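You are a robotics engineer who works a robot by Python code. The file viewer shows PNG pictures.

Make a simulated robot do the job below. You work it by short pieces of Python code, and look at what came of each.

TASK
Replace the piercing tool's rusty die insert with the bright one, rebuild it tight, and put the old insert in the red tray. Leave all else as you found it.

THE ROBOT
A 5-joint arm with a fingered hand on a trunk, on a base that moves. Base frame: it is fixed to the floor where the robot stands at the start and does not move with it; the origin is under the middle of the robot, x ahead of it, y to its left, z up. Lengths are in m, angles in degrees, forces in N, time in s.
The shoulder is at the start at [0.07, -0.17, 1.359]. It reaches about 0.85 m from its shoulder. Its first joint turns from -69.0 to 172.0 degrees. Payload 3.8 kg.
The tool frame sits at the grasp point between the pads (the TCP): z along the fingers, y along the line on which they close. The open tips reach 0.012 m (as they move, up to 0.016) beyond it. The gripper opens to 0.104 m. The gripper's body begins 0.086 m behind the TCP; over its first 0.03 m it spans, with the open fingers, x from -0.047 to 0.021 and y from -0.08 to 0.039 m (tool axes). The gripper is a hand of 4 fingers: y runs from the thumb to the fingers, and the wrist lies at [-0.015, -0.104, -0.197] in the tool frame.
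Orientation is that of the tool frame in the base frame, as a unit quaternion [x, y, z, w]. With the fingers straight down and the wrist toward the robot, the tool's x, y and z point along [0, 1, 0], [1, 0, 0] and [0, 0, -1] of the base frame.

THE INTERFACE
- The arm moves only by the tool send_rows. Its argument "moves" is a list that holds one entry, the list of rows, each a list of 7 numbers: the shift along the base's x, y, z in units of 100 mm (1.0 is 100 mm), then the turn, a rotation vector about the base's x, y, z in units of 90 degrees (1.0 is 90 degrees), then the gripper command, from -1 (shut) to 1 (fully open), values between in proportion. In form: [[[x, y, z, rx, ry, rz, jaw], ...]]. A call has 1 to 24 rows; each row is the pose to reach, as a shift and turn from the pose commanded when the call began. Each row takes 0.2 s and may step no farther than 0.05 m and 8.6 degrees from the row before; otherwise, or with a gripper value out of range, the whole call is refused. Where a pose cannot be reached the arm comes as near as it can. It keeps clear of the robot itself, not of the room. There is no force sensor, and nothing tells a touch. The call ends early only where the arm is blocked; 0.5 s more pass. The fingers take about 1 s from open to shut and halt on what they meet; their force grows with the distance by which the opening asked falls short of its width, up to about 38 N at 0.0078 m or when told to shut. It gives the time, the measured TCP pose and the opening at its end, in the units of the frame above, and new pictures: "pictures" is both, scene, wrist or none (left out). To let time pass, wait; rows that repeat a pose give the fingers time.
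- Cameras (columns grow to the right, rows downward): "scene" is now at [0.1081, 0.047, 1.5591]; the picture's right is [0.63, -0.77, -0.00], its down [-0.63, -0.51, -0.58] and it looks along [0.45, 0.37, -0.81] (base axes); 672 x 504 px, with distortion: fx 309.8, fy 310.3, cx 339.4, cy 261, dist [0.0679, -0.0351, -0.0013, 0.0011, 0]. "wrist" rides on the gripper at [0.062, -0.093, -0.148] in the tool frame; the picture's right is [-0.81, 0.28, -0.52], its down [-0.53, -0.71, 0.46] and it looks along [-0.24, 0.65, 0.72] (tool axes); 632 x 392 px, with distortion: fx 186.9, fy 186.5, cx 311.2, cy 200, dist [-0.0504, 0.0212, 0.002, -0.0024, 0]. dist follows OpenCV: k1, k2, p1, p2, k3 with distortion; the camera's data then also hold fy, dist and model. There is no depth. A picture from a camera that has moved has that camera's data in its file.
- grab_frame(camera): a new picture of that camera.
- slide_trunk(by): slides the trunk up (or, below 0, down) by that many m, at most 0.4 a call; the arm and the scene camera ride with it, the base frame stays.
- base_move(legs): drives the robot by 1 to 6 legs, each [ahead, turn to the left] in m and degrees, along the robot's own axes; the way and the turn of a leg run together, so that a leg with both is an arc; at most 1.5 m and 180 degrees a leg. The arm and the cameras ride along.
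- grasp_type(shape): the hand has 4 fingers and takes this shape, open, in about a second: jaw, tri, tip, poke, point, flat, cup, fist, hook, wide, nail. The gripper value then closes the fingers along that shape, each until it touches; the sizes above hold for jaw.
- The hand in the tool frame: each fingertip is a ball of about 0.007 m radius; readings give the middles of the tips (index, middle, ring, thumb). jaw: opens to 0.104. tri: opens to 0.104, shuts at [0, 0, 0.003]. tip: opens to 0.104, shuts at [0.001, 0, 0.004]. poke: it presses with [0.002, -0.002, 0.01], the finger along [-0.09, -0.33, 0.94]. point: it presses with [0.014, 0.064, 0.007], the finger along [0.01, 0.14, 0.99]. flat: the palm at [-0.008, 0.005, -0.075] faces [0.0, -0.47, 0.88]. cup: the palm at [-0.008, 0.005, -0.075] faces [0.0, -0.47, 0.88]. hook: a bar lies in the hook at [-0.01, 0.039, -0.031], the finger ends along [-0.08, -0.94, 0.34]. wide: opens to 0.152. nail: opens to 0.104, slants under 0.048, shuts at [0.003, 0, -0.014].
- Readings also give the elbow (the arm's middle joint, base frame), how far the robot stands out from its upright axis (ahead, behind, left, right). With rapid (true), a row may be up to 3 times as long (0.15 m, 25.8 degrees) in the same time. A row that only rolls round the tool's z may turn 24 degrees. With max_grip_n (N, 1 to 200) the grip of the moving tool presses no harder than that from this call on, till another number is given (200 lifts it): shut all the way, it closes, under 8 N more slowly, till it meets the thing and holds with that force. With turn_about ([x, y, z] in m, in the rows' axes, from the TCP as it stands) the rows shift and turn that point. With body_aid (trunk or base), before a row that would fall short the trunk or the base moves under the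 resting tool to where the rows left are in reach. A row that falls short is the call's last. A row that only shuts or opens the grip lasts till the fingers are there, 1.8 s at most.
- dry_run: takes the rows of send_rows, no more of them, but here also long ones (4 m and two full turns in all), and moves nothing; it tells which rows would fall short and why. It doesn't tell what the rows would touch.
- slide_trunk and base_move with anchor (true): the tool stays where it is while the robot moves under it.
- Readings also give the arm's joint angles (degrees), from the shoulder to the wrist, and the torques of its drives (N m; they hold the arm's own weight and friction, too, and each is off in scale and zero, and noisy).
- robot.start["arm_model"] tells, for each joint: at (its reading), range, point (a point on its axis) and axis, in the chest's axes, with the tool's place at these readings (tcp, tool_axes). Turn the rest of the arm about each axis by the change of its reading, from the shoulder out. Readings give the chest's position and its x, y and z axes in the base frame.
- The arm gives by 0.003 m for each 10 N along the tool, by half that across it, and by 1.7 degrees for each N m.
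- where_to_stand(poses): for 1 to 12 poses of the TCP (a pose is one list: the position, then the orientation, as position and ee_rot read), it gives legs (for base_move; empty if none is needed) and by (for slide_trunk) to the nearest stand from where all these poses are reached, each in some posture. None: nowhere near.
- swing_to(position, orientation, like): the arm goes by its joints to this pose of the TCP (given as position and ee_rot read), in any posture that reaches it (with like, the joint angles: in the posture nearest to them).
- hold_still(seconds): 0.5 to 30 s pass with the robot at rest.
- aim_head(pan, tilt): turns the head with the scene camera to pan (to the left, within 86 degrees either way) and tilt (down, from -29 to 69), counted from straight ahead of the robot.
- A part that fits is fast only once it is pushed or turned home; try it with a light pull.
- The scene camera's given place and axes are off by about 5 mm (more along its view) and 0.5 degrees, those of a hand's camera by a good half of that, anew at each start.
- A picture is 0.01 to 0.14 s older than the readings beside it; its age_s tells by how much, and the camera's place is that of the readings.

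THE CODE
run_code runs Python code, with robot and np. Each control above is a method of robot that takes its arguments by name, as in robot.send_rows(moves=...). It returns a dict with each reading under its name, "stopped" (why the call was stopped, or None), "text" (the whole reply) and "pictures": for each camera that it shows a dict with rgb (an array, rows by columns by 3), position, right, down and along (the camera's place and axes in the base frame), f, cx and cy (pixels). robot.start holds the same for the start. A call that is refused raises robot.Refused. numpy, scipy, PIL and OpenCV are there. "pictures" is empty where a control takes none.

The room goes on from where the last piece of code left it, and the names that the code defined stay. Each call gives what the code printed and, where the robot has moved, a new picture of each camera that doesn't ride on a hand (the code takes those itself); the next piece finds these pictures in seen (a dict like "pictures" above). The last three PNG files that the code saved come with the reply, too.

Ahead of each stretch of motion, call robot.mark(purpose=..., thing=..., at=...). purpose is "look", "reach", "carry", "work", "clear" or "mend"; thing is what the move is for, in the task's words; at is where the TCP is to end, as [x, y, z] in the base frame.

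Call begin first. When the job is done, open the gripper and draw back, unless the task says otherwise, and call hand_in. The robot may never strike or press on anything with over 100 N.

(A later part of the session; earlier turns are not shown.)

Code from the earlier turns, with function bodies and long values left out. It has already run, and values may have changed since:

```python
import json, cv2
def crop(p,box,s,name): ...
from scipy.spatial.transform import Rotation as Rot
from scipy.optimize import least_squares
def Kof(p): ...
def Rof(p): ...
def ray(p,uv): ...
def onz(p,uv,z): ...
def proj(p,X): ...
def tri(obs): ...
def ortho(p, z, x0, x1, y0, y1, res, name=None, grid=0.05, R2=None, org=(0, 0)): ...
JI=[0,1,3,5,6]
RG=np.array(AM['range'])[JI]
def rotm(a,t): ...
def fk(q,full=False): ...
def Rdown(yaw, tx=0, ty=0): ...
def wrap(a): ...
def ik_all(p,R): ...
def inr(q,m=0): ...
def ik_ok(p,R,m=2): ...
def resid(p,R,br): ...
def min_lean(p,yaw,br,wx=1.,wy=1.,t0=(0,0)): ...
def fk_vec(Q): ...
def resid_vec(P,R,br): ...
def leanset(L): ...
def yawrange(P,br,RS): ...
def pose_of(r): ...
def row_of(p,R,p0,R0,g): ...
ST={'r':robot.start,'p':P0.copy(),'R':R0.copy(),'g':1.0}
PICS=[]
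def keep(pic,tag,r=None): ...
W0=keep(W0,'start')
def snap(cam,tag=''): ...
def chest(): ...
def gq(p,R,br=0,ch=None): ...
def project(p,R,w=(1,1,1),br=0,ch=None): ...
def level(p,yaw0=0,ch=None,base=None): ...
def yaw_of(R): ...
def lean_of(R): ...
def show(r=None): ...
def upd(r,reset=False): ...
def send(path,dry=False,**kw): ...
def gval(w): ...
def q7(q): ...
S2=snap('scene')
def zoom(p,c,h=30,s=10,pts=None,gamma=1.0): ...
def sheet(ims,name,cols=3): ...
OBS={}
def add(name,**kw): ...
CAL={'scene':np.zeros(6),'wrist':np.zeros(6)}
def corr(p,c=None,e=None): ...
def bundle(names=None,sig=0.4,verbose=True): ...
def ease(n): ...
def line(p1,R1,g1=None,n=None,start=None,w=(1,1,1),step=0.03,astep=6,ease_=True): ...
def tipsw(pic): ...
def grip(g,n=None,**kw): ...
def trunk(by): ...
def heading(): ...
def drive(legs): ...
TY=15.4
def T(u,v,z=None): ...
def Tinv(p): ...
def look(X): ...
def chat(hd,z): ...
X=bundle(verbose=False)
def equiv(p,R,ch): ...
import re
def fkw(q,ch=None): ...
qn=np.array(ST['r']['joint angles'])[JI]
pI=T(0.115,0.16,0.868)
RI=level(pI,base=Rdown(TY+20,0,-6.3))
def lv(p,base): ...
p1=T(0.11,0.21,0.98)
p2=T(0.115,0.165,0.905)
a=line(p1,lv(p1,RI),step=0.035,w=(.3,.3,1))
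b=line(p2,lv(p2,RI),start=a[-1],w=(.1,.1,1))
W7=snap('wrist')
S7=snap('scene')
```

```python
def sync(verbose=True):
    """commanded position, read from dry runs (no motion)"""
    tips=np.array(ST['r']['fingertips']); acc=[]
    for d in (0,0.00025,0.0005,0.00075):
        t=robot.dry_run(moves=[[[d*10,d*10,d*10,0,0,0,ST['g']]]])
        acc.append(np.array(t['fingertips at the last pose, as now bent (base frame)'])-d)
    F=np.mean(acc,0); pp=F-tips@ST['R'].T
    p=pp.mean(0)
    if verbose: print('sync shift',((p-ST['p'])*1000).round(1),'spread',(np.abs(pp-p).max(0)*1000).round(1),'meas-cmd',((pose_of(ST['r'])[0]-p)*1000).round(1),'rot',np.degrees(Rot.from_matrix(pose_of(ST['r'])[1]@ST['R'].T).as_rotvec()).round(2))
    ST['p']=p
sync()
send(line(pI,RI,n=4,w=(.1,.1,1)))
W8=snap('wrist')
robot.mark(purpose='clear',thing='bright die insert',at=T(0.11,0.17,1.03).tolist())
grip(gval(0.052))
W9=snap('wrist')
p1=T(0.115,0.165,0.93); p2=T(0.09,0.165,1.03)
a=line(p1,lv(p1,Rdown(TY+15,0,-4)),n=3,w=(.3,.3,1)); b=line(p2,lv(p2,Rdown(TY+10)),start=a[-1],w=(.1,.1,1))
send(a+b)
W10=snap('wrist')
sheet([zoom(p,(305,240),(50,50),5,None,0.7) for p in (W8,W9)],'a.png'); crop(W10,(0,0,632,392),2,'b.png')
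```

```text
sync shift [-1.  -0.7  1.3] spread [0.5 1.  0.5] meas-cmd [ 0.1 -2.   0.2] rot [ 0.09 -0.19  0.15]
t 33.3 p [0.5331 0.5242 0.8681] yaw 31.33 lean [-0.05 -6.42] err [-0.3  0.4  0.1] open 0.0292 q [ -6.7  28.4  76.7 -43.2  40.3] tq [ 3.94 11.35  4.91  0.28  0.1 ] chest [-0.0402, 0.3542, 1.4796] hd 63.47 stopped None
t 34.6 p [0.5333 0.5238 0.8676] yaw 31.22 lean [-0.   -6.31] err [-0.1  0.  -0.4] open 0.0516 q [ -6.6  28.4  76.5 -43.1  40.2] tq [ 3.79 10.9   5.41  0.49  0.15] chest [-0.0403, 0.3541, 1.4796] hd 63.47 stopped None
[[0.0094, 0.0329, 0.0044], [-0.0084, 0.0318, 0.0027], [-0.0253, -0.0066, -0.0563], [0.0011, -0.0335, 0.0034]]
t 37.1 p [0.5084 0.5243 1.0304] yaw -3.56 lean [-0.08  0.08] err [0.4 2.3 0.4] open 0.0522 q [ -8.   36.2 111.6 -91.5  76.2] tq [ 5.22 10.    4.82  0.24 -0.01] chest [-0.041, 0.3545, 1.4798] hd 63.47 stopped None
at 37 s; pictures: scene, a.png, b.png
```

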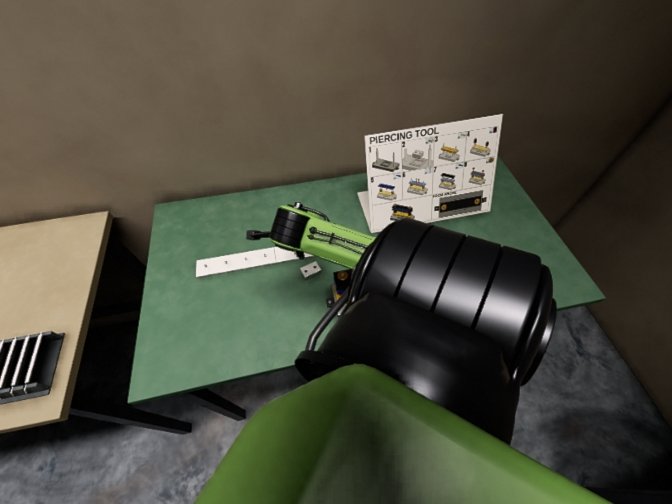

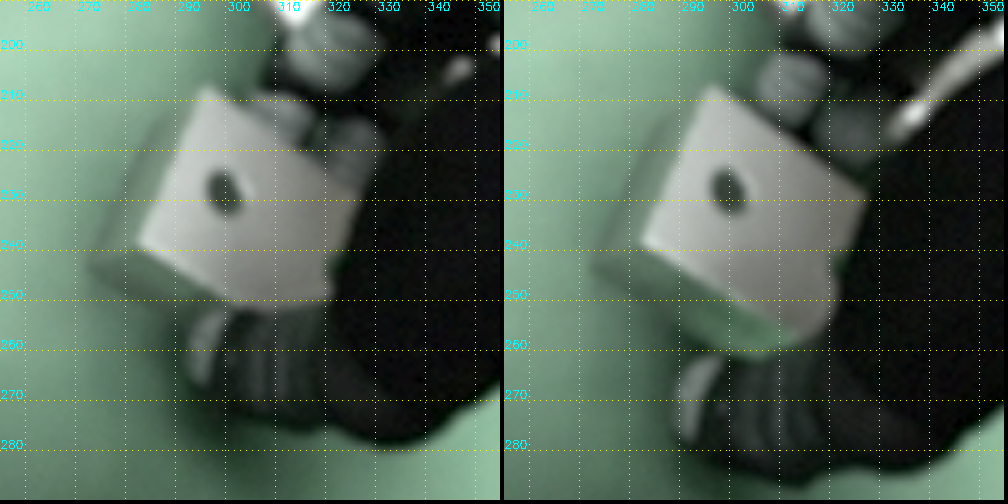

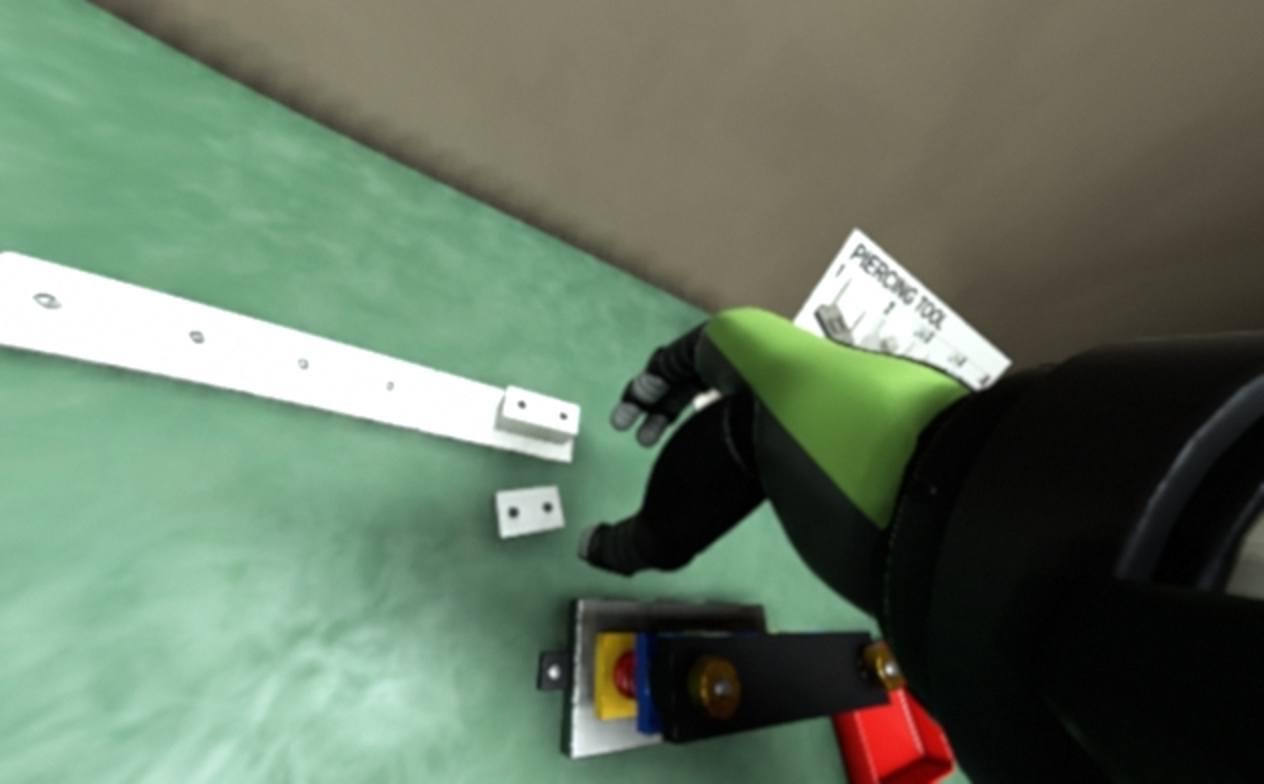

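```python
S10=snap('scene')
sheet([zoom(W10,(330,338),(65,45),9,proj(corr(W10),[X[k] for k in('nL','nR','bFL','bFR','bBR','kBR')]),0.55)],'a.png')
sheet([zoom(W10,(265,230),(35,45),10,proj(corr(W10),[X[k] for k in('rL','rR','stFR')]),1.2),zoom(S10,(325,280),(35,35),10,None,0.8)],'b.png')
sheet([zoom(W10,(435,335),(25,25),12,proj(corr(W10),[X[k] for k in('nR','kBR')]),0.55),zoom(W7,(270,360),(50,32),9,None,0.55)],'c.png')
```

```text
at 37 s; pictures: a.png, b.png, c.png
```

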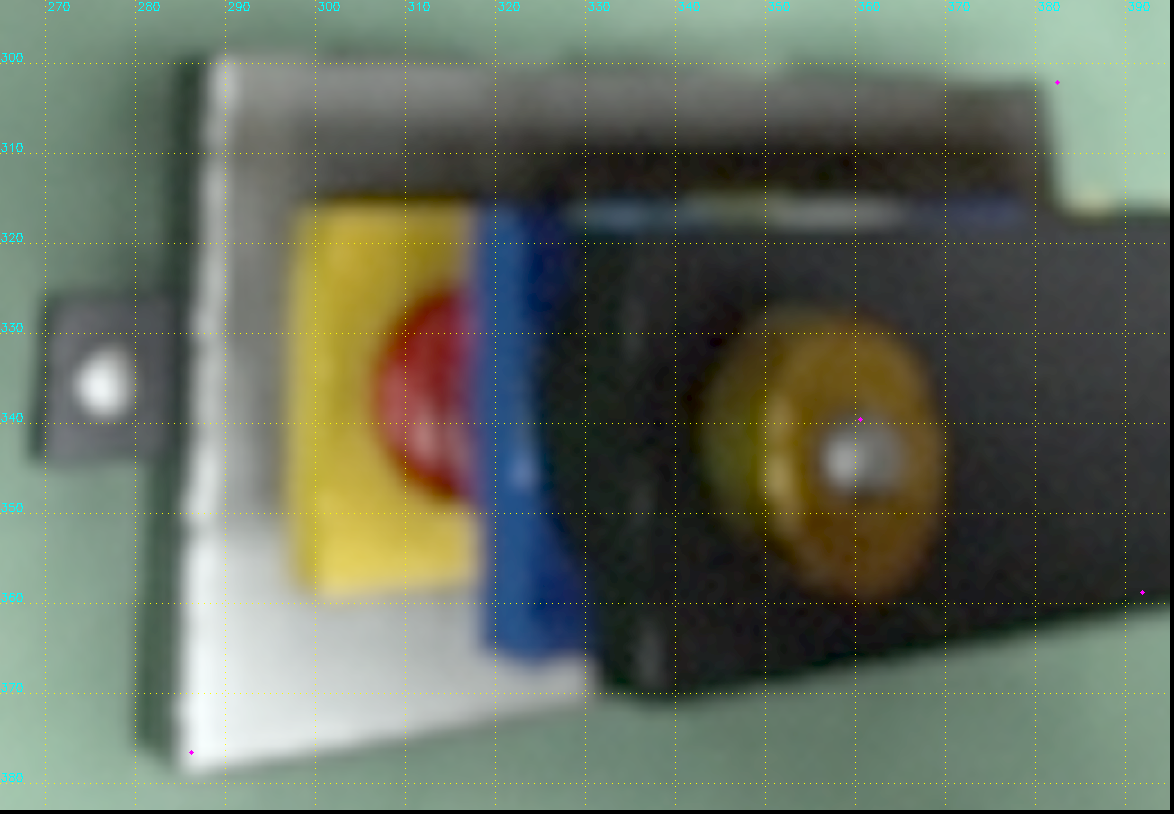

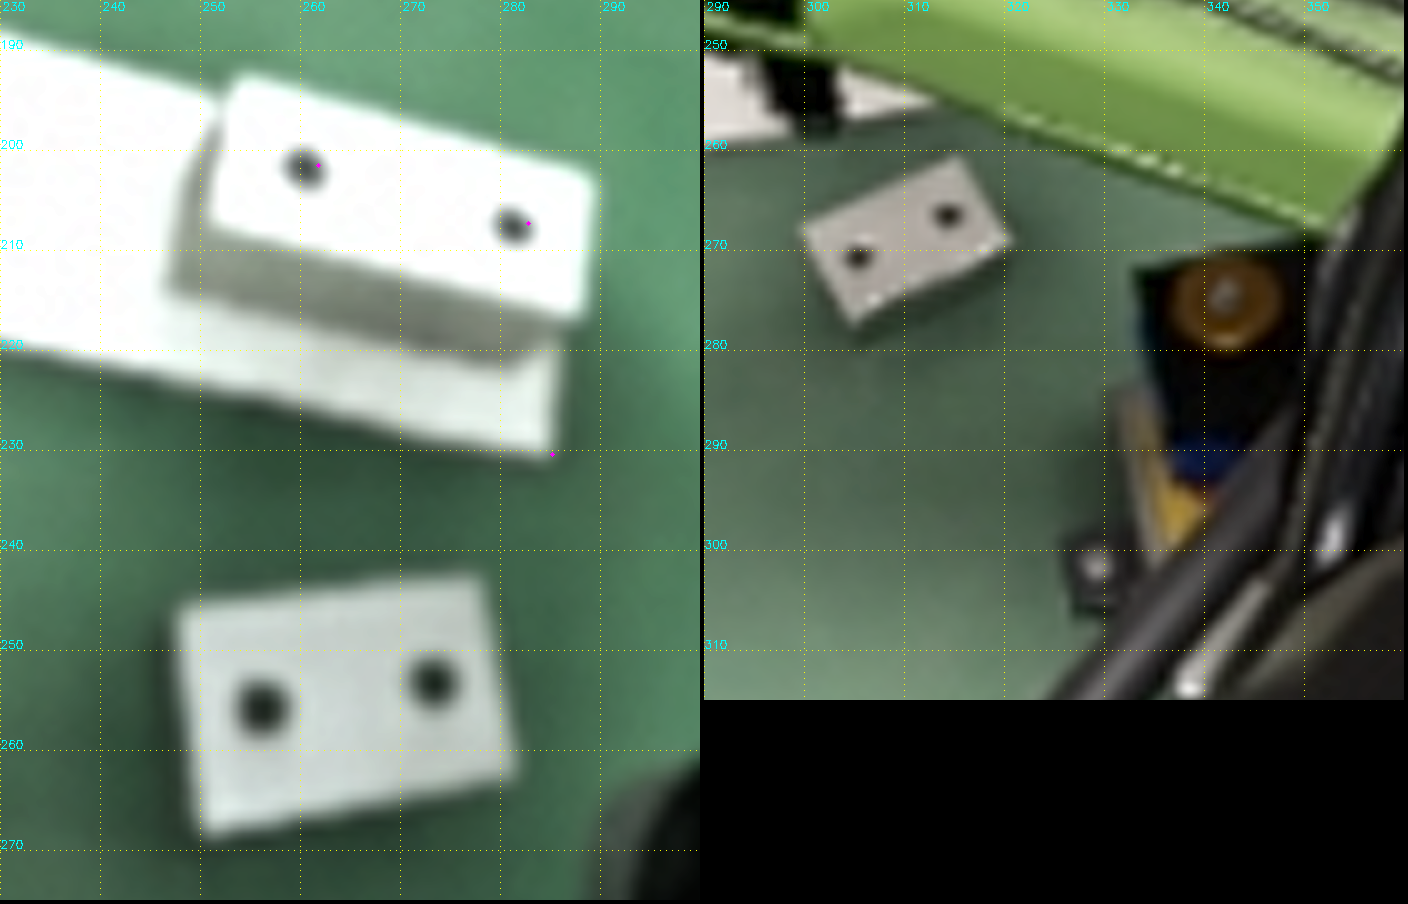

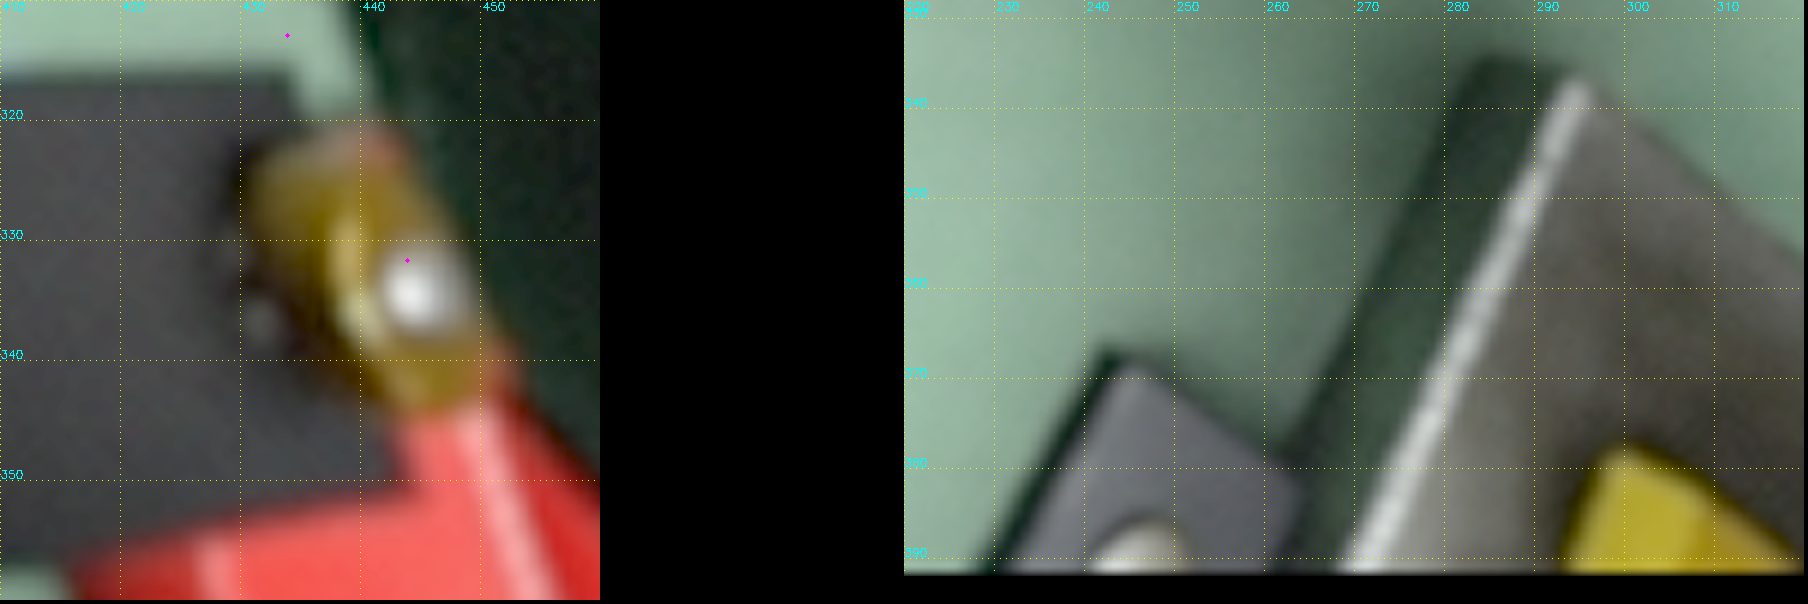

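```python
add('nL',W10=(360.3,343.8)); add('nR',W10=(444.8,333.8)); add('bFL',W10=(284.8,379)); add('bBR',W10=(380.6,302.5)); add('kBR',W10=(434.3,316))
add('bBL',W10=(288.7,299.2),W7=(294.7,336.3),S10=(331.2,283.3))
add('boltL',W10=(276.7,335.5),S10=(329.3,301.4),S7=(329.5,301.6))
add('rL',W10=(260.6,201.8)); add('rR',W10=(281.4,207.6)); add('stFR',W10=(285.2,231))
add('jhL',W10=(256.2,255.8),S10=(305.4,270.7),W9=(300.9,228.4)); add('jhR',W10=(273.4,253.2),S10=(314.4,266.6))
add('j1',W10=(247.4,245.2),S10=(299.3,267.7),W9=(297.5,206.3)); add('j4',W10=(250,269),S10=(304.7,277.3),W9=(282.8,238.8))
add('j2',W10=(278,242.3),S10=(315.4,260.6)); add('j3',W10=(281.8,262.6),S10=(321,269.4))
add('kBL',S10=(332.8,271.7),W10=(335,316.5))
X=bundle()
```

```text
scene [-1.   0.9 -0.5] [ 0.03  0.24 -0.14] sd [2.2 2.3 2.3] [0.15 0.15 0.09]
wrist [-0.1 -1.3  0.8] [-0.16 -0.01  0.32] sd [1.6 1.3 2. ] [0.15 0.13 0.1 ]
rms 0.18463416800526125
i1 [ 0.7396 -0.1179  0.871 ] [1.7 1.3 2.6]
i2 [ 0.749  -0.1713  0.8709] [1.8 1.4 2.7]
i3 [ 0.7129 -0.1789  0.8697] [1.6 1.4 2.6]
i4 [ 0.7028 -0.1245  0.8712] [1.6 1.3 2.6]
ih [ 0.7229 -0.1327  0.8717] [1.6 1.3 2.6]
card [ 0.8039 -0.0681  0.8541] [2.1 1.3 2.9]
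nL [0.442 0.421 0.999] [1.3 1.3 2.2]
nR [0.4877 0.2579 0.999 ] [1.3 1.3 2.3]
bFL [0.3889 0.4319 0.8712] [1.4 1.3 2.4]
bFR [0.447  0.2209 0.8716] [ 5.7  3.1 11.2]
bBR [0.5408 0.2478 0.8701] [1.4 1.3 2.4]
boltR [0.4978 0.2235 0.8592] [1.5 1.5 2.8]
kBR [0.515  0.2452 0.9815] [1.4 1.3 2.3]
rL [0.6092 0.5707 0.8891] [1.9 1.4 3.1]
rR [0.6195 0.5318 0.8899] [1.8 1.4 3. ]
stFR [0.5966 0.5001 0.8571] [1.7 1.4 2.9]
bBL [0.4837 0.457  0.8683] [1.6 1.5 3.4]
boltL [0.4322 0.4571 0.8614] [1.5 1.4 3.2]
jhL [0.5242 0.5355 0.8729] [1.9 1.2 3.4]
jhR [0.5405 0.5101 0.8722] [2.3 1.5 4.5]
j1 [0.5342 0.5555 0.8725] [2.  1.3 3.3]
j4 [0.502  0.536  0.8725] [1.8 1.2 3.6]
j2 [0.5624 0.5092 0.8717] [2.6 1.5 4.7]
j3 [0.5324 0.4895 0.8703] [2.1 1.5 4.2]
kBL [0.4607 0.4462 0.9828] [1.4 1.5 2.8]
at 37 s; pictures: none, as the robot has not moved
```

```python
cm=(X['nL']+X['nR'])/2; d=X['nL']-X['nR']; TC=cm[:2].copy(); TY=float(np.degrees(np.arctan2(d[1],d[0]))-90); print(TC,TY,np.linalg.norm(d))
for k in X: print(k,Tinv(X[k]))
def circ(c,r,n=40,R=np.eye(3)): a=np.linspace(0,2*np.pi,n); return np.array(c)+np.c_[r*np.cos(a),r*np.sin(a),0*a]@R.T
def boxl(c,hu,hv,z0,z1,yaw=None):
    Rz=Rot.from_euler('z',TY if yaw is None else yaw,degrees=True).as_matrix(); L=[]
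    cs=[(hu,hv),(hu,-hv),(-hu,-hv),(-hu,hv),(hu,hv)]
    P=lambda a,z: np.r_[c[:2],0]+Rz@[a[0],a[1],z]
    for z in (z0,z1):
        for i in range(4): L.append(np.linspace(P(cs[i],z),P(cs[i+1],z),8))
    for a in cs[:4]: L.append(np.linspace(P(a,z0),P(a,z1),3))
    return L
def cyl(c,r,z0,z1): return [circ([c[0],c[1],z0],r),circ([c[0],c[1],z1],r)]
def over(p,L,c=None,h=40,s=8,gamma=0.6,cp=None,col=(255,0,255)):
    cp=cp or corr(p)
    if c is None: c=np.mean([l.mean(0) for l in L],0)
    if len(c)==3: c=proj(cp,c)[0]
    c=np.round(c).astype(int); hx,hy=(h,h) if np.isscalar(h) else h
    im=zoom(p,c,h,s,None,gamma)
    for l in L:
        u=(proj(cp,l)-[c[0]-hx,c[1]-hy])*s
        cv2.polylines(im,[np.round(u*16).astype('i4')],False,col,1,cv2.LINE_AA,4)
    return im
L=cyl(T(0,.085),.0135,.983,.997)+cyl(T(0,-.085),.0135,.983,.997)+boxl(TC,.023,.102,.971,.983)+boxl(TC,.023,.102,.945,.957)+boxl(TC,.023,.102,.887,.899)+boxl(TC,.049,.11,.853,.870)
sheet([over(W10,L,(330,338),(65,45),9,0.55)],'a.png'); sheet([over(S2,L,(345,245),(58,48),10,0.6)],'b.png')
```

```text
[0.4648 0.3394] 15.648546679618889 0.16936870494666117
i1 [ 0.1413 -0.5145  0.871 ]
i2 [ 0.1358 -0.5685  0.8709]
i3 [ 0.0991 -0.566   0.8697]
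i4 [ 0.104  -0.5109  0.8712]
ih [ 0.1212 -0.5242  0.8717]
card [ 0.2166 -0.4838  0.8541]
nL [0.     0.0847 0.999 ]
nR [-0.     -0.0847  0.999 ]
bFL [-0.0482  0.1095  0.8712]
bFR [-0.0491 -0.1093  0.8716]
bBR [ 0.0484 -0.1087  0.8701]
boltR [ 0.0005 -0.1206  0.8592]
kBR [ 0.0229 -0.1042  0.9815]
rL [0.2014 0.1837 0.8891]
rR [0.2008 0.1436 0.8899]
stFR [0.1703 0.1192 0.8571]
bBL [0.0498 0.1082 0.8683]
boltL [0.0003 0.1221 0.8614]
jhL [0.1101 0.1728 0.8729]
jhR [0.1189 0.144  0.8722]
j1 [0.1251 0.1894 0.8725]
j4 [0.0888 0.1793 0.8725]
j2 [0.1397 0.1372 0.8717]
j3 [0.1056 0.1263 0.8703]
kBL [0.0248 0.1039 0.9828]
at 37 s; pictures: a.png, b.png
```

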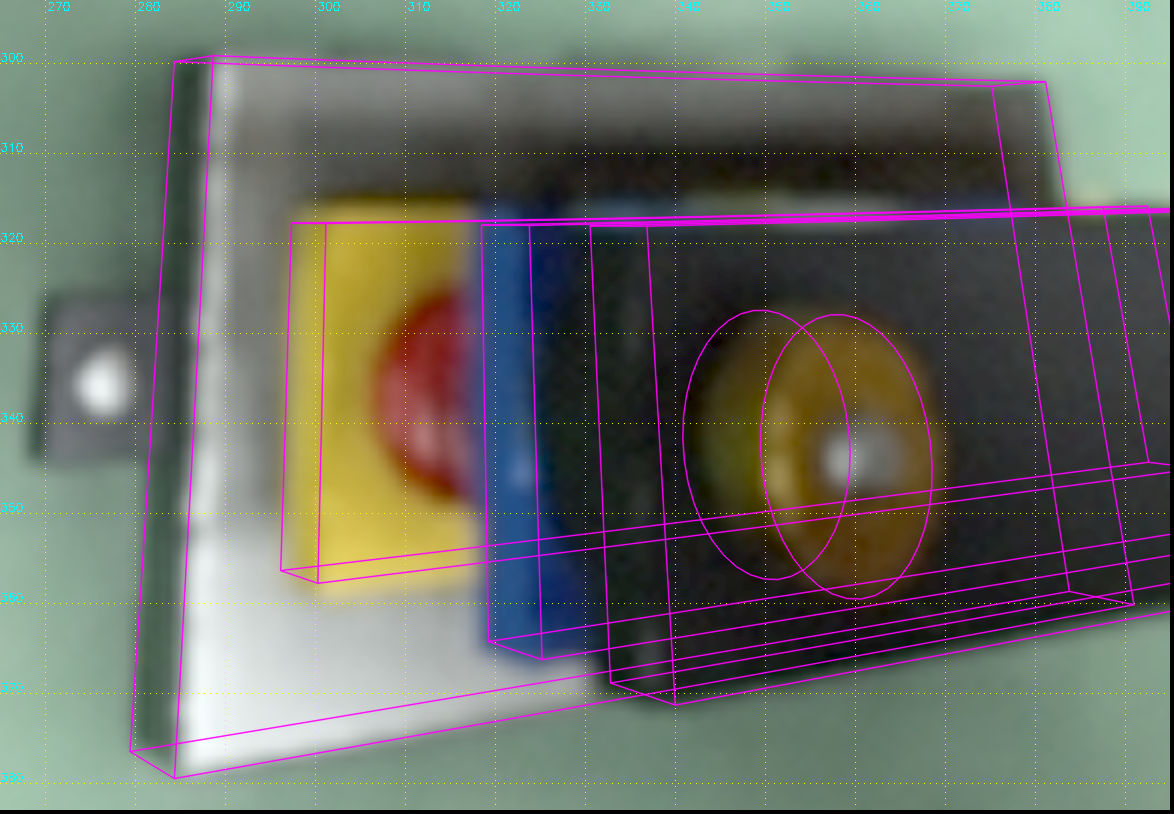

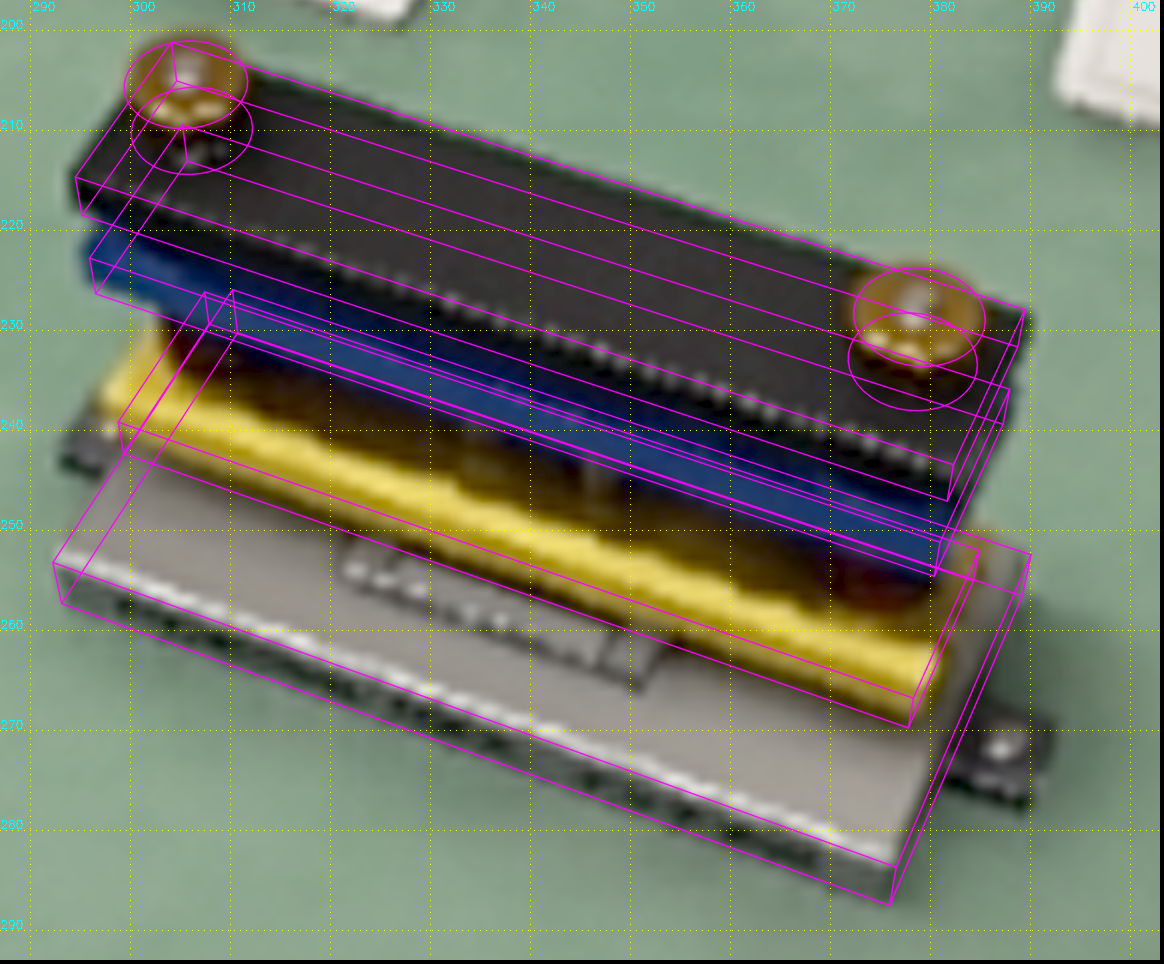

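```python
GC=np.array([0,-0.0005,0.0033])   # grip centre in the tool frame
def Rdown_v(y,t):
    return Rot.from_euler('z',np.reshape(y,(-1,1)),degrees=True).as_matrix()@np.array([[0,1,0],[1,0,0],[0,0,-1.]])@Rot.from_rotvec(np.radians(np.c_[t,np.zeros(len(t))])).as_matrix()
def stroke(C,y0,y1,n=None,ch=None,wx=1.0,wy=0.8,sm=3.,t0=None,gc=None):
    c,Cc=ch or chest(); n=n or int(abs(y1-y0)/5)+1; ys=np.linspace(y0,y1,n); gc=GC if gc is None else gc
    def ev(x):
        R=Rdown_v(ys,x.reshape(-1,2)); P=np.array(C)-R@gc
        g,Q=resid_vec((P-c)@Cc,Cc.T@R,0); return P,R,g,Q
    def f(x):
        t=x.reshape(-1,2); P,R,g,Q=ev(x)
        lim=np.maximum(0,RG[:,0]+2-Q)+np.maximum(0,Q-RG[:,1]+2)
        return np.nan_to_num(np.r_[g*60,t[:,0]*wx,t[:,1]*wy,sm*np.diff(t,axis=0).ravel(),10*lim.ravel(),0.5*np.diff(Q[:,:2],axis=0).ravel()],nan=500)
    best=None
    for init in ([t0] if t0 is not None else [(0,0),(4,0),(-4,0),(0,4),(0,-4)]):
        s=least_squares(f,np.tile(init,n).astype(float) if np.size(init)==2 else np.ravel(init))
        if best is None or s.cost<best.cost: best=s
    P,R,g,Q=ev(best.x); return dict(y=ys,t=best.x.reshape(-1,2),P=P,R=R,g=g,Q=Q)
NL=T(0,0.085,0.9935); c,Cc=chest(); print(Cc.T@(NL-c))
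h=heading()
s=stroke(NL,h-125,h+30)
for y,t,g,q in zip(s['y'],s['t'],s['g'],s['Q']): print('%.0f'%(y-h),t.round(1),'%.2f'%g,q.round(0))
```

```text
[ 0.2755 -0.4023 -0.4862]
-125 [3.  9.3] 0.00 [ -18.   32.  116. -113.  134.]
-120 [2.4 7.1] 0.00 [ -18.   33.  116. -112.  129.]
-115 [2.2 5.3] -0.00 [ -19.   33.  117. -111.  124.]
-110 [2.2 4. ] -0.00 [ -20.   34.  117. -109.  120.]
-105 [2.2 3. ] -0.00 [ -21.   35.  118. -107.  116.]
-100 [2.2 2.3] -0.00 [ -22.   36.  119. -104.  112.]
-95 [2.2 1.7] -0.00 [ -24.   37.  120. -102.  109.]
-90 [2.1 1.3] -0.00 [-25.  38. 120. -99. 106.]
-85 [2. 1.] -0.00 [-27.  39. 121. -95. 103.]
-80 [1.9 0.8] -0.00 [-29.  40. 122. -92. 101.]
-75 [1.7 0.6] -0.00 [-31.  42. 122. -89.  98.]
-70 [1.5 0.4] -0.00 [-33.  43. 123. -85.  96.]
-65 [1.2 0.3] -0.00 [-35.  45. 123. -81.  94.]
-60 [1.  0.2] -0.00 [-37.  47. 123. -77.  92.]
-55 [0.8 0.1] -0.00 [-39.  49. 123. -73.  91.]
-50 [ 0.7 -0. ] 0.00 [-41.  52. 123. -68.  90.]
-45 [ 0.7 -0.2] 0.00 [-43.  54. 123. -64.  88.]
-40 [ 0.7 -0.3] 0.00 [-45.  57. 122. -60.  88.]
-35 [ 0.9 -0.5] 0.00 [-47.  60. 122. -55.  87.]
-30 [ 1.3 -0.7] -0.00 [-49.  63. 121. -51.  86.]
-25 [ 1.7 -0.9] -0.00 [-51.  65. 120. -47.  85.]
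-20 [ 2.3 -1.2] -0.00 [-52.  68. 119. -43.  84.]
-15 [ 3.  -1.5] -0.00 [-54.  71. 118. -39.  83.]
-10 [ 3.7 -1.8] -0.00 [-55.  74. 118. -35.  81.]
-5 [ 4.4 -2.1] -0.00 [-57.  77. 117. -31.  80.]
0 [ 5.2 -2.3] -0.00 [-58.  79. 116. -28.  78.]
5 [ 5.9 -2.4] -0.00 [-59.  82. 114. -24.  76.]
10 [ 6.6 -2.4] -0.00 [-60.  84. 113. -20.  74.]
15 [ 7.1 -2.3] -0.00 [-61.  86. 112. -17.  72.]
20 [ 7.4 -2. ] -0.00 [-62.  88. 111. -13.  69.]
25 [ 7.3 -1.6] -0.00 [-62.  89. 109.  -8.  66.]
30 [ 6.5 -1.6] 0.00 [-62.  89. 108.  -4.  62.]
at 37 s; pictures: none, as the robot has not moved
```

```python
_keep=keep
def keep(pic,tag,r=None):
    d=_keep(pic,tag,r); d['cmd']=(ST['p'].copy(),ST['R'].copy()); return d
sL=stroke(NL,h-115,h+25,n=19)
print(np.c_[sL['y']-h,sL['t'],sL['Q']].round(1))
robot.mark(purpose='reach',thing='left nut of the piercing tool',at=sL['P'][0].tolist())
pa=sL['P'][0]+[0,0,0.028]; Ra=project(pa,sL['R'][0],(1,1,0.3))[0]; print(lean_of(Ra),gq(pa,Ra))
path=line(pa,Ra,gval(0.048),n=9,w=(1,1,.3)); print([lean_of(R).round(0) for p,R,g in path])
send(path,dry=True)
full=path+line(sL['P'][0],sL['R'][0],start=path[-1],n=2)+[(p,R,-1) for p,R in zip(sL['P'][::2],sL['R'][::2])]
send(full,dry=True)
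```

```text
[[-115.     1.5    2.9  -17.2   33.   115.4 -113.1  121.8]
 [-107.2    1.9    2.1  -19.6   34.3  117.1 -109.   116.4]
 [ -99.4    2.1    1.6  -22.1   35.8  118.6 -104.7  111.4]
 [ -91.7    2.1    1.2  -24.7   37.5  120.   -99.9  106.8]
 [ -83.9    2.     0.9  -27.5   39.4  121.1  -94.8  102.6]
 [ -76.1    1.8    0.6  -30.4   41.5  122.   -89.3   98.8]
 [ -68.3    1.4    0.4  -33.4   44.   122.7  -83.5   95.4]
 [ -60.6    1.     0.2  -36.5   46.9  123.   -77.3   92.6]
 [ -52.8    0.8    0.   -39.7   50.3  123.   -70.7   90.3]
 [ -45.     0.7   -0.2  -43.    54.1  122.7  -64.    88.5]
 [ -37.2    0.8   -0.4  -46.1   58.3  122.   -57.1   87. ]
 [ -29.4    1.3   -0.7  -49.1   62.8  120.9  -50.3   85.7]
 [ -21.7    2.1   -1.1  -51.8   67.4  119.7  -43.8   84.3]
 [ -13.9    3.1   -1.5  -54.2   71.9  118.3  -37.7   82.4]
 [  -6.1    4.3   -2.   -56.3   76.1  116.8  -31.8   80.1]
 [   1.7    5.4   -2.4  -58.2   80.   115.2  -26.3   77.2]
 [   9.4    6.5   -2.6  -59.8   83.5  113.5  -20.9   73.9]
 [  17.2    7.2   -2.6  -61.1   86.5  111.8  -15.4   70.1]
 [  25.     7.3   -2.4  -62.1   88.8  109.8   -9.6   65.5]]
[-0.1887  3.3021] (np.float64(5.3076740302138845e-08), array([ -16.5261,   34.5722,  119.8774, -118.6767,  121.6748]))
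Traceback (most recent call last):
  File "code33", line 9, in <module>
    path=line(pa,Ra,gval(0.048),n=9,w=(1,1,.3)); print([lean_of(R).round(0) for p,R,g in path])
  File "code13", line 12, in line
    assert inr(q,0.5),('limit',p,q)
           ~~~^^^^^^^
AssertionError: ('limit', array([0.4468, 0.4279, 1.0252]), array([ -16.0393,   34.8865,  119.5747, -116.9428,  118.5341]))
at 37 s; pictures: none, as the robot has not moved
```

```python
sL=stroke(NL,h-105,h+25,n=17)
pa=sL['P'][0]+[0,0,0.026]; Ra=project(pa,Rdown(h-99,2,1),(1,1,0.3))[0]; print(lean_of(Ra),gq(pa,Ra))
path=line(pa,Ra,gval(0.048),n=8,w=(1,1,.3)); print([lean_of(R).round(0) for p,R,g in path])
full=path[1::2]+line(sL['P'][0],sL['R'][0],start=path[-1],n=2)+[(p,R,-1) for p,R in zip(sL['P'],sL['R'])]
send(full,dry=True)
send(path); W11=snap('wrist')
L=cyl(T(0,.085),.014,.985,.999)+boxl(TC,.024,.104,.971,.983)
sheet([over(W11,L,T(0,.085,.99),(55,55),8,0.55)],'a.png'); crop(W11,(0,0,632,392),2,'b.png')
```

```text
[0.2556 1.1434] (np.float64(2.3701280071047e-07), array([ -21.4967,   37.4888,  122.8075, -110.039 ,  110.8455]))
[array([0., 0.]), array([1., 0.]), array([1., 1.]), array([1., 1.]), array([1., 1.]), array([1., 1.]), array([0., 1.]), array([0., 1.])]
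every row is in reach
t 39.2 p [0.4421 0.4198 1.0221] yaw -35.33 lean [0.34 1.34] err [-0.2 -1.1 -0.7] open 0.0488 q [ -22.    37.6  123.3 -109.9  111.1] tq [ 0.64 10.34  5.    0.03  0.08] chest [-0.041, 0.3545, 1.4798] hd 63.47 stopped None
at 39 s; pictures: scene, a.png, b.png
```

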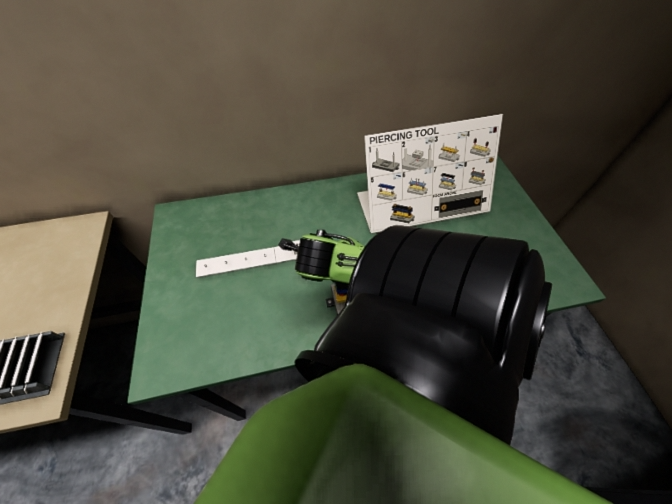

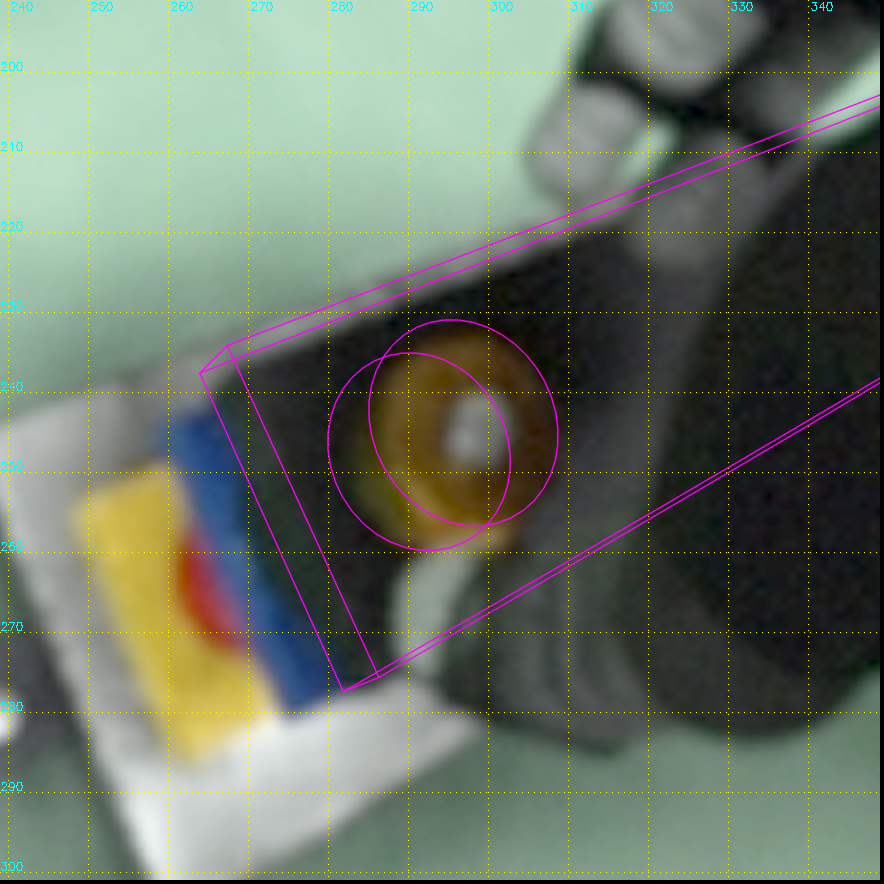

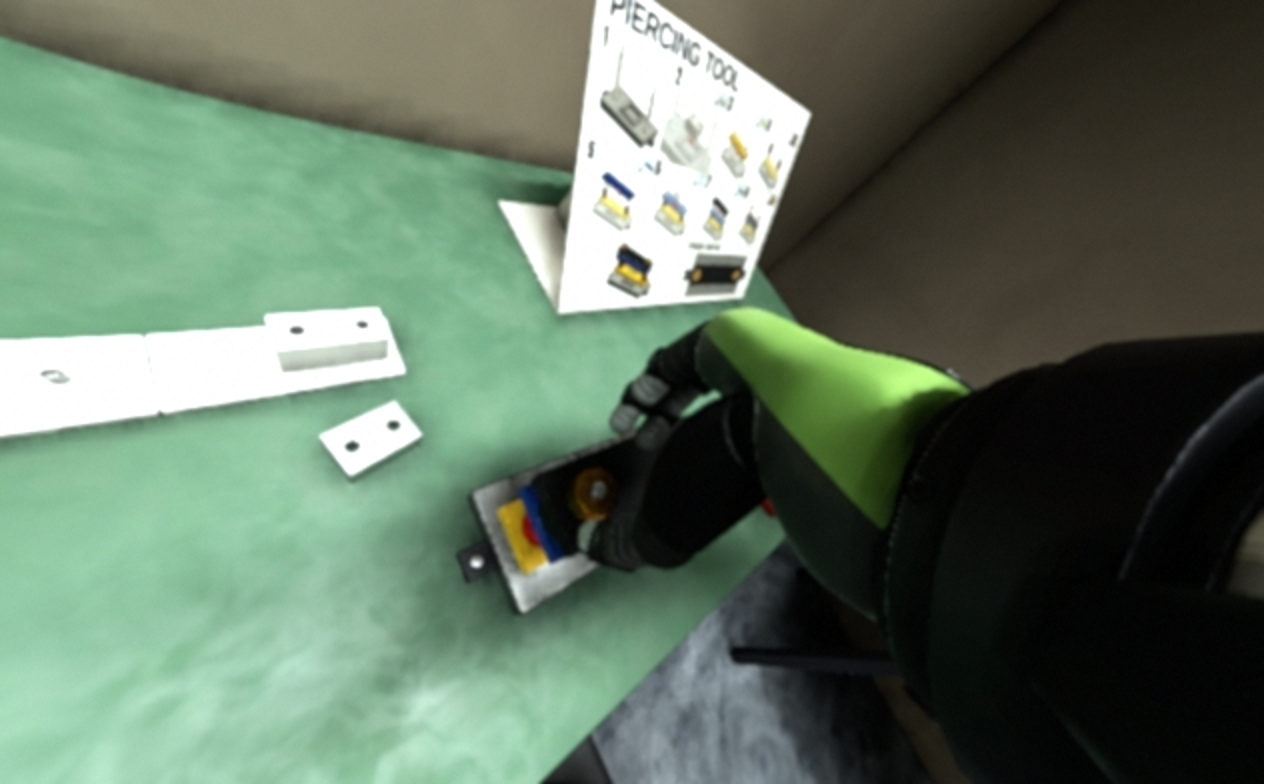

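```python
def marks(p,names,h=12,s=8,gamma=0.8,name='a.png',cols=6,cp=None):
    cp=cp or corr(p); ims=[]
    for n in names:
        u=proj(cp,X[n])[0]
        if not(2<u[0]<p['rgb'].shape[1]-2 and 2<u[1]<p['rgb'].shape[0]-2): continue
        im=zoom(p,u,h,s,[u],gamma); cv2.putText(im,'%s %.1f %.1f'%(n,*u),(2,im.shape[0]-5),0,0.45,(255,128,0)); ims.append(im)
    sheet(ims,name,cols)
def blob(p,u,r=4,dark=True,it=3):
    g=cv2.cvtColor(p['rgb'],cv2.COLOR_RGB2GRAY).astype('f4'); u=np.array(u,float)
    k=int(np.ceil(r))+1; yy,xx=np.mgrid[-k:k+.01:.25,-k:k+.01:.25]; m=np.hypot(xx,yy)<=r
    for i in range(it):
        v=cv2.remap(g,(xx+u[0]).astype('f4'),(yy+u[1]).astype('f4'),cv2.INTER_CUBIC); v=-v if dark else v
        lo=np.percentile(v[m],20);hi=v[m].max(); w=np.clip((v-(lo+0.35*(hi-lo)))/(0.35*(hi-lo)),0,1)*m
        u=u+[(w*xx).sum()/w.sum(),(w*yy).sum()/w.sum()]
    return u
for n in ('rL','rR','jhL','jhR'):
    u=proj(corr(W11),X[n])[0]; b=blob(W11,u,5); print(n,u,b); OBS[n][W11['i']]=b
marks(W11,['rL','rR','jhL','jhR','j1','j2','j3','j4','stFR','bBL','bFL','boltL','nL','kBL','card'],s=9)
```

```text
rL [146.9692 162.9748] [147.8864 164.6997]
rR [179.9502 160.2992] [180.7317 161.8651]
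jhL [174.4164 221.2132] [175.6088 222.7037]
jhR [195.2219 210.7165] [196.3127 212.1607]
at 39 s; pictures: a.png
```

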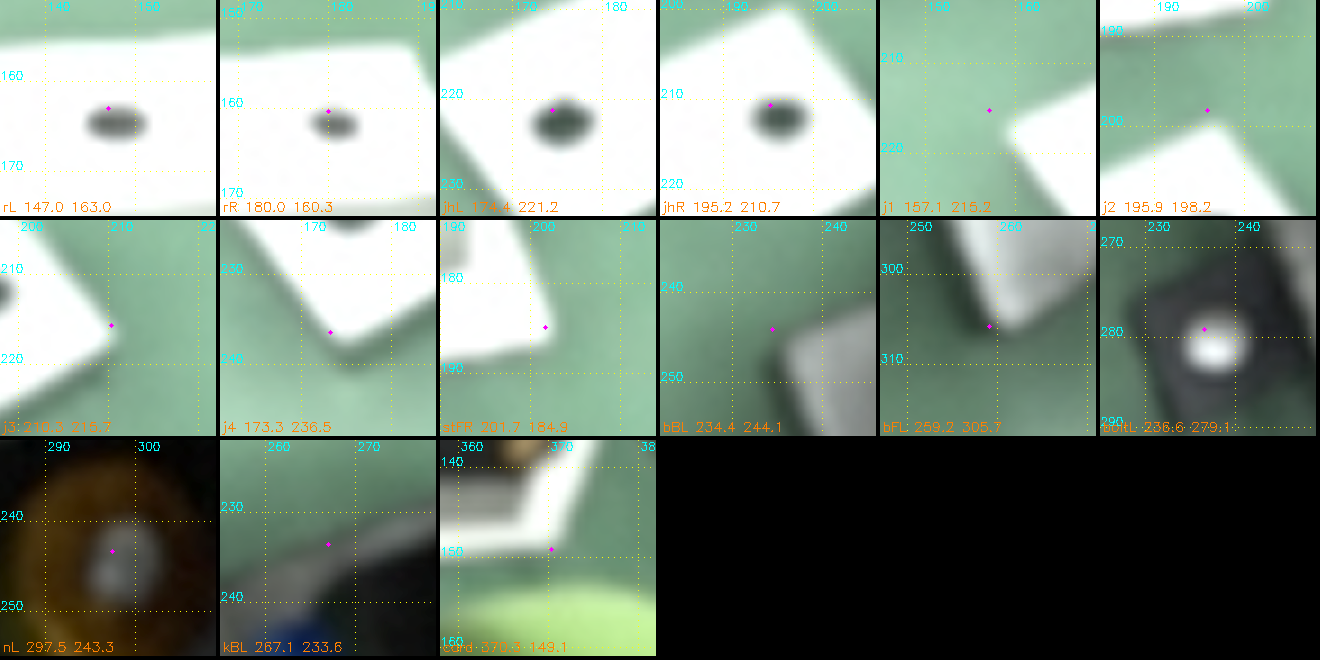

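```python
add('stFR',W11=(202.8,186.7)); add('bBL',W11=(235.5,246)); add('bFL',W11=(260.3,306.8)); add('boltL',W11=(238,280.6)); add('nL',W11=(298.8,244.6)); add('card',W11=(371,149.5))
add('j1',W11=(158.7,217.4));add('j2',W11=(197.2,199.4));add('j3',W11=(211.6,217.6));add('j4',W11=(174.7,238.5))
for p in PICS:
    if p['cam']=='wrist':
        P,R=p['tcp']; print(p['i'],R.T@(p['position']-P),np.degrees(Rot.from_matrix(Rof(p)@R@(Rof(W0)@W0['tcp'][1]).T).as_rotvec()).round(2),p['age_s'])
from scipy.sparse import lil_matrix
EE={}
def bundle(names=None,sig=0.35,verbose=True,sp=0.0009,sr={'wrist':0.2,'scene':0.1}):
    names=names or [n for n in OBS if len(OBS[n])>1]
    ids=sorted({i for n in names for i in OBS[n]}); ni=len(ids)
    X0=np.array([X[n] if n in X else tri([(corr(PICS[i]),u) for i,u in OBS[n].items()])[0] for n in names])
    per={i:([k for k,n in enumerate(names) if i in OBS[n]],np.array([OBS[n][i] for n in names if i in OBS[n]])) for i in ids}
    SE=np.array([[sp]*3+[np.radians(sr[PICS[i]['cam']])]*3 for i in ids])
    def f(x):
        cs={'scene':x[:6],'wrist':x[6:12]};E=x[12:12+6*ni].reshape(-1,6);X=x[12+6*ni:].reshape(-1,3)
        r=[x[:3]/[.003,.003,.005],x[3:6]/np.radians(.4),x[6:9]/[.002,.002,.003],x[9:12]/np.radians(.25),(E/SE).ravel()]
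        for j,i in enumerate(ids):
            k,u=per[i]; r.append(((proj(corrE(PICS[i],cs[PICS[i]['cam']],E[j]),X[k])-u)/sig).ravel())
        return np.concatenate(r)
    x=np.r_[CAL['scene'],CAL['wrist'],np.ravel([EE.get(i,np.zeros(6)) for i in ids]),X0.ravel()]
    n0=12+6*ni; M=lil_matrix((len(f(x)),len(x)),dtype=int); 
    for k in range(n0): M[k,k]=1
    row=n0
    for j,i in enumerate(ids):
        for k in per[i][0]:
            M[row:row+2,:12]=1;M[row:row+2,12+6*j:18+6*j]=1;M[row:row+2,n0+3*k:n0+3*k+3]=1;row+=2
    from scipy.optimize._numdiff import approx_derivative,group_columns
    M=M.tocsr();gr=group_columns(M)
    for it in range(5):
        J=approx_derivative(f,x,method='2-point',abs_step=1e-6,sparsity=(M,gr)).toarray(); r=f(x)
        w=np.ones(len(r)); w[n0:]=1/np.sqrt(np.maximum(1,np.abs(r[n0:])/2)) if it else 1
        H=(J*w[:,None]**2).T@J; x=x-np.linalg.solve(H,J.T@(r*w*w))
    r=f(x);CAL['scene']=x[:6];CAL['wrist']=x[6:12]; EE.update(zip(ids,x[12:n0].reshape(-1,6)))
    X.update(zip(names,x[n0:].reshape(-1,3))); sd=np.sqrt(np.diag(np.linalg.inv(H)))
    for k,o in (('scene',0),('wrist',6)): print(k,(CAL[k][:3]*1000).round(1),np.degrees(CAL[k][3:]).round(2),'sd',(sd[o:o+3]*1000).round(1),np.degrees(sd[o+3:o+6]).round(2))
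    print('rms',np.sqrt(np.mean(r[n0:]**2))*sig,'max',np.abs(r[n0:]).max()*sig)
    if verbose:
        for i in ids: print(i,PICS[i]['cam'],(EE[i][:3]*1000).round(1),np.degrees(EE[i][3:]).round(2))
    return X
def corrE(p,c=None,e=None):
    """mount correction c, and pose error e (shift, turn about the TCP for the hand camera)"""
    d=corr(p,c)
    if e is None: e=EE.get(p['i'])
    if e is None: return d
    Re=Rot.from_rotvec(e[3:]).as_matrix(); o=p['tcp'][0] if p['cam']=='wrist' else d['position']
    d['position']=o+Re@(d['position']-o)+e[:3]; d['right'],d['down'],d['along']=Rof(d)@Re.T; return d
X=bundle()
for k in ('nL','nR','kBL','kBR','bFL','bBL','bBR','rL','rR','j1','j4'): print(k,Tinv(X[k]))
```

```text
1 [ 0.0615 -0.0933 -0.1494] [0. 0. 0.] 0.015
2 [ 0.064  -0.0933 -0.1473] [-0.11 -0.05  0.04] 0.016
4 [ 0.0619 -0.0925 -0.1489] [-0.12 -0.24  0.06] 0.015
6 [ 0.0619 -0.0921 -0.1473] [-0.07 -0.06  0.06] 0.019
8 [ 0.0616 -0.0931 -0.1476] [-0.01 -0.01  0.08] 0.021
9 [ 0.0617 -0.093  -0.1484] [-0.13 -0.02  0.03] 0.029
16 [ 0.0621 -0.0916 -0.1486] [-0.17 -0.07  0.07] 0.018
17 [ 0.0636 -0.0919 -0.148 ] [-0.1  -0.07  0.04] 0.036
19 [ 0.062  -0.0932 -0.149 ] [-0.03  0.01  0.02] 0.022
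20 [ 0.0616 -0.0935 -0.1489] [-0.05 -0.18  0.09] 0.024
21 [ 0.0619 -0.0928 -0.1488] [-0.04 -0.02 -0.04] 0.044
23 [ 0.0613 -0.0938 -0.1491] [-0.09 -0.11 -0.01] 0.03
scene [-1.2  0.5 -0.5] [ 0.07  0.3  -0.12] sd [2.2 2.3 2.3] [0.16 0.15 0.1 ]
wrist [-1.2 -1.6 -0.1] [-0.14  0.06  0.24] sd [1.4 1.2 1.9] [0.15 0.13 0.12]
rms 0.179792804003405 max 1.308329216801269
0 scene [0.  0.1 0.2] [0.02 0.   0.  ]
1 wrist [0.  0.  0.1] [0.01 0.01 0.13]
2 wrist [-0.2 -1.   0.1] [-0.08 -0.03 -0.03]
4 wrist [-0.   0.9 -0.3] [ 0.07 -0.01 -0.09]
5 scene [-0.   0.1 -0.1] [-0.    0.01 -0.  ]
6 wrist [-0.  -0.   0.1] [-0.  0.  0.]
9 wrist [ 0.  -0.1 -0.1] [-0.04  0.   -0.  ]
10 scene [ 0.1  0.1 -0. ] [ 0.02 -0.04  0.02]
15 scene [-0.3 -0.1 -0.1] [-0.    0.02 -0.  ]
17 wrist [ 0.1 -0.3  0.2] [-0.02  0.    0.02]
18 scene [0. 0. 0.] [ 0. -0.  0.]
20 wrist [-0.6  0.6 -0.5] [-0.01 -0.01  0.02]
21 wrist [ 0.3 -0.7  0.1] [-0.14  0.07  0.08]
22 scene [-0.1 -0.   0. ] [ 0.01  0.03 -0.01]
23 wrist [0.6 0.4 0.2] [ 0.06 -0.12  0.  ]
nL [-0.0005  0.0857  0.9991]
nR [-0.0005 -0.0836  0.9991]
kBL [0.0242 0.1048 0.9825]
kBR [ 0.0224 -0.1032  0.9816]
bFL [-0.0488  0.1106  0.8713]
bBL [0.0488 0.109  0.8671]
bBR [ 0.0477 -0.1075  0.8703]
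rL [0.2007 0.1851 0.8891]
rR [0.2001 0.1449 0.8898]
j1 [0.1243 0.1904 0.8716]
j4 [0.088  0.1804 0.8715]
at 39 s; pictures: none, as the robot has not moved
```

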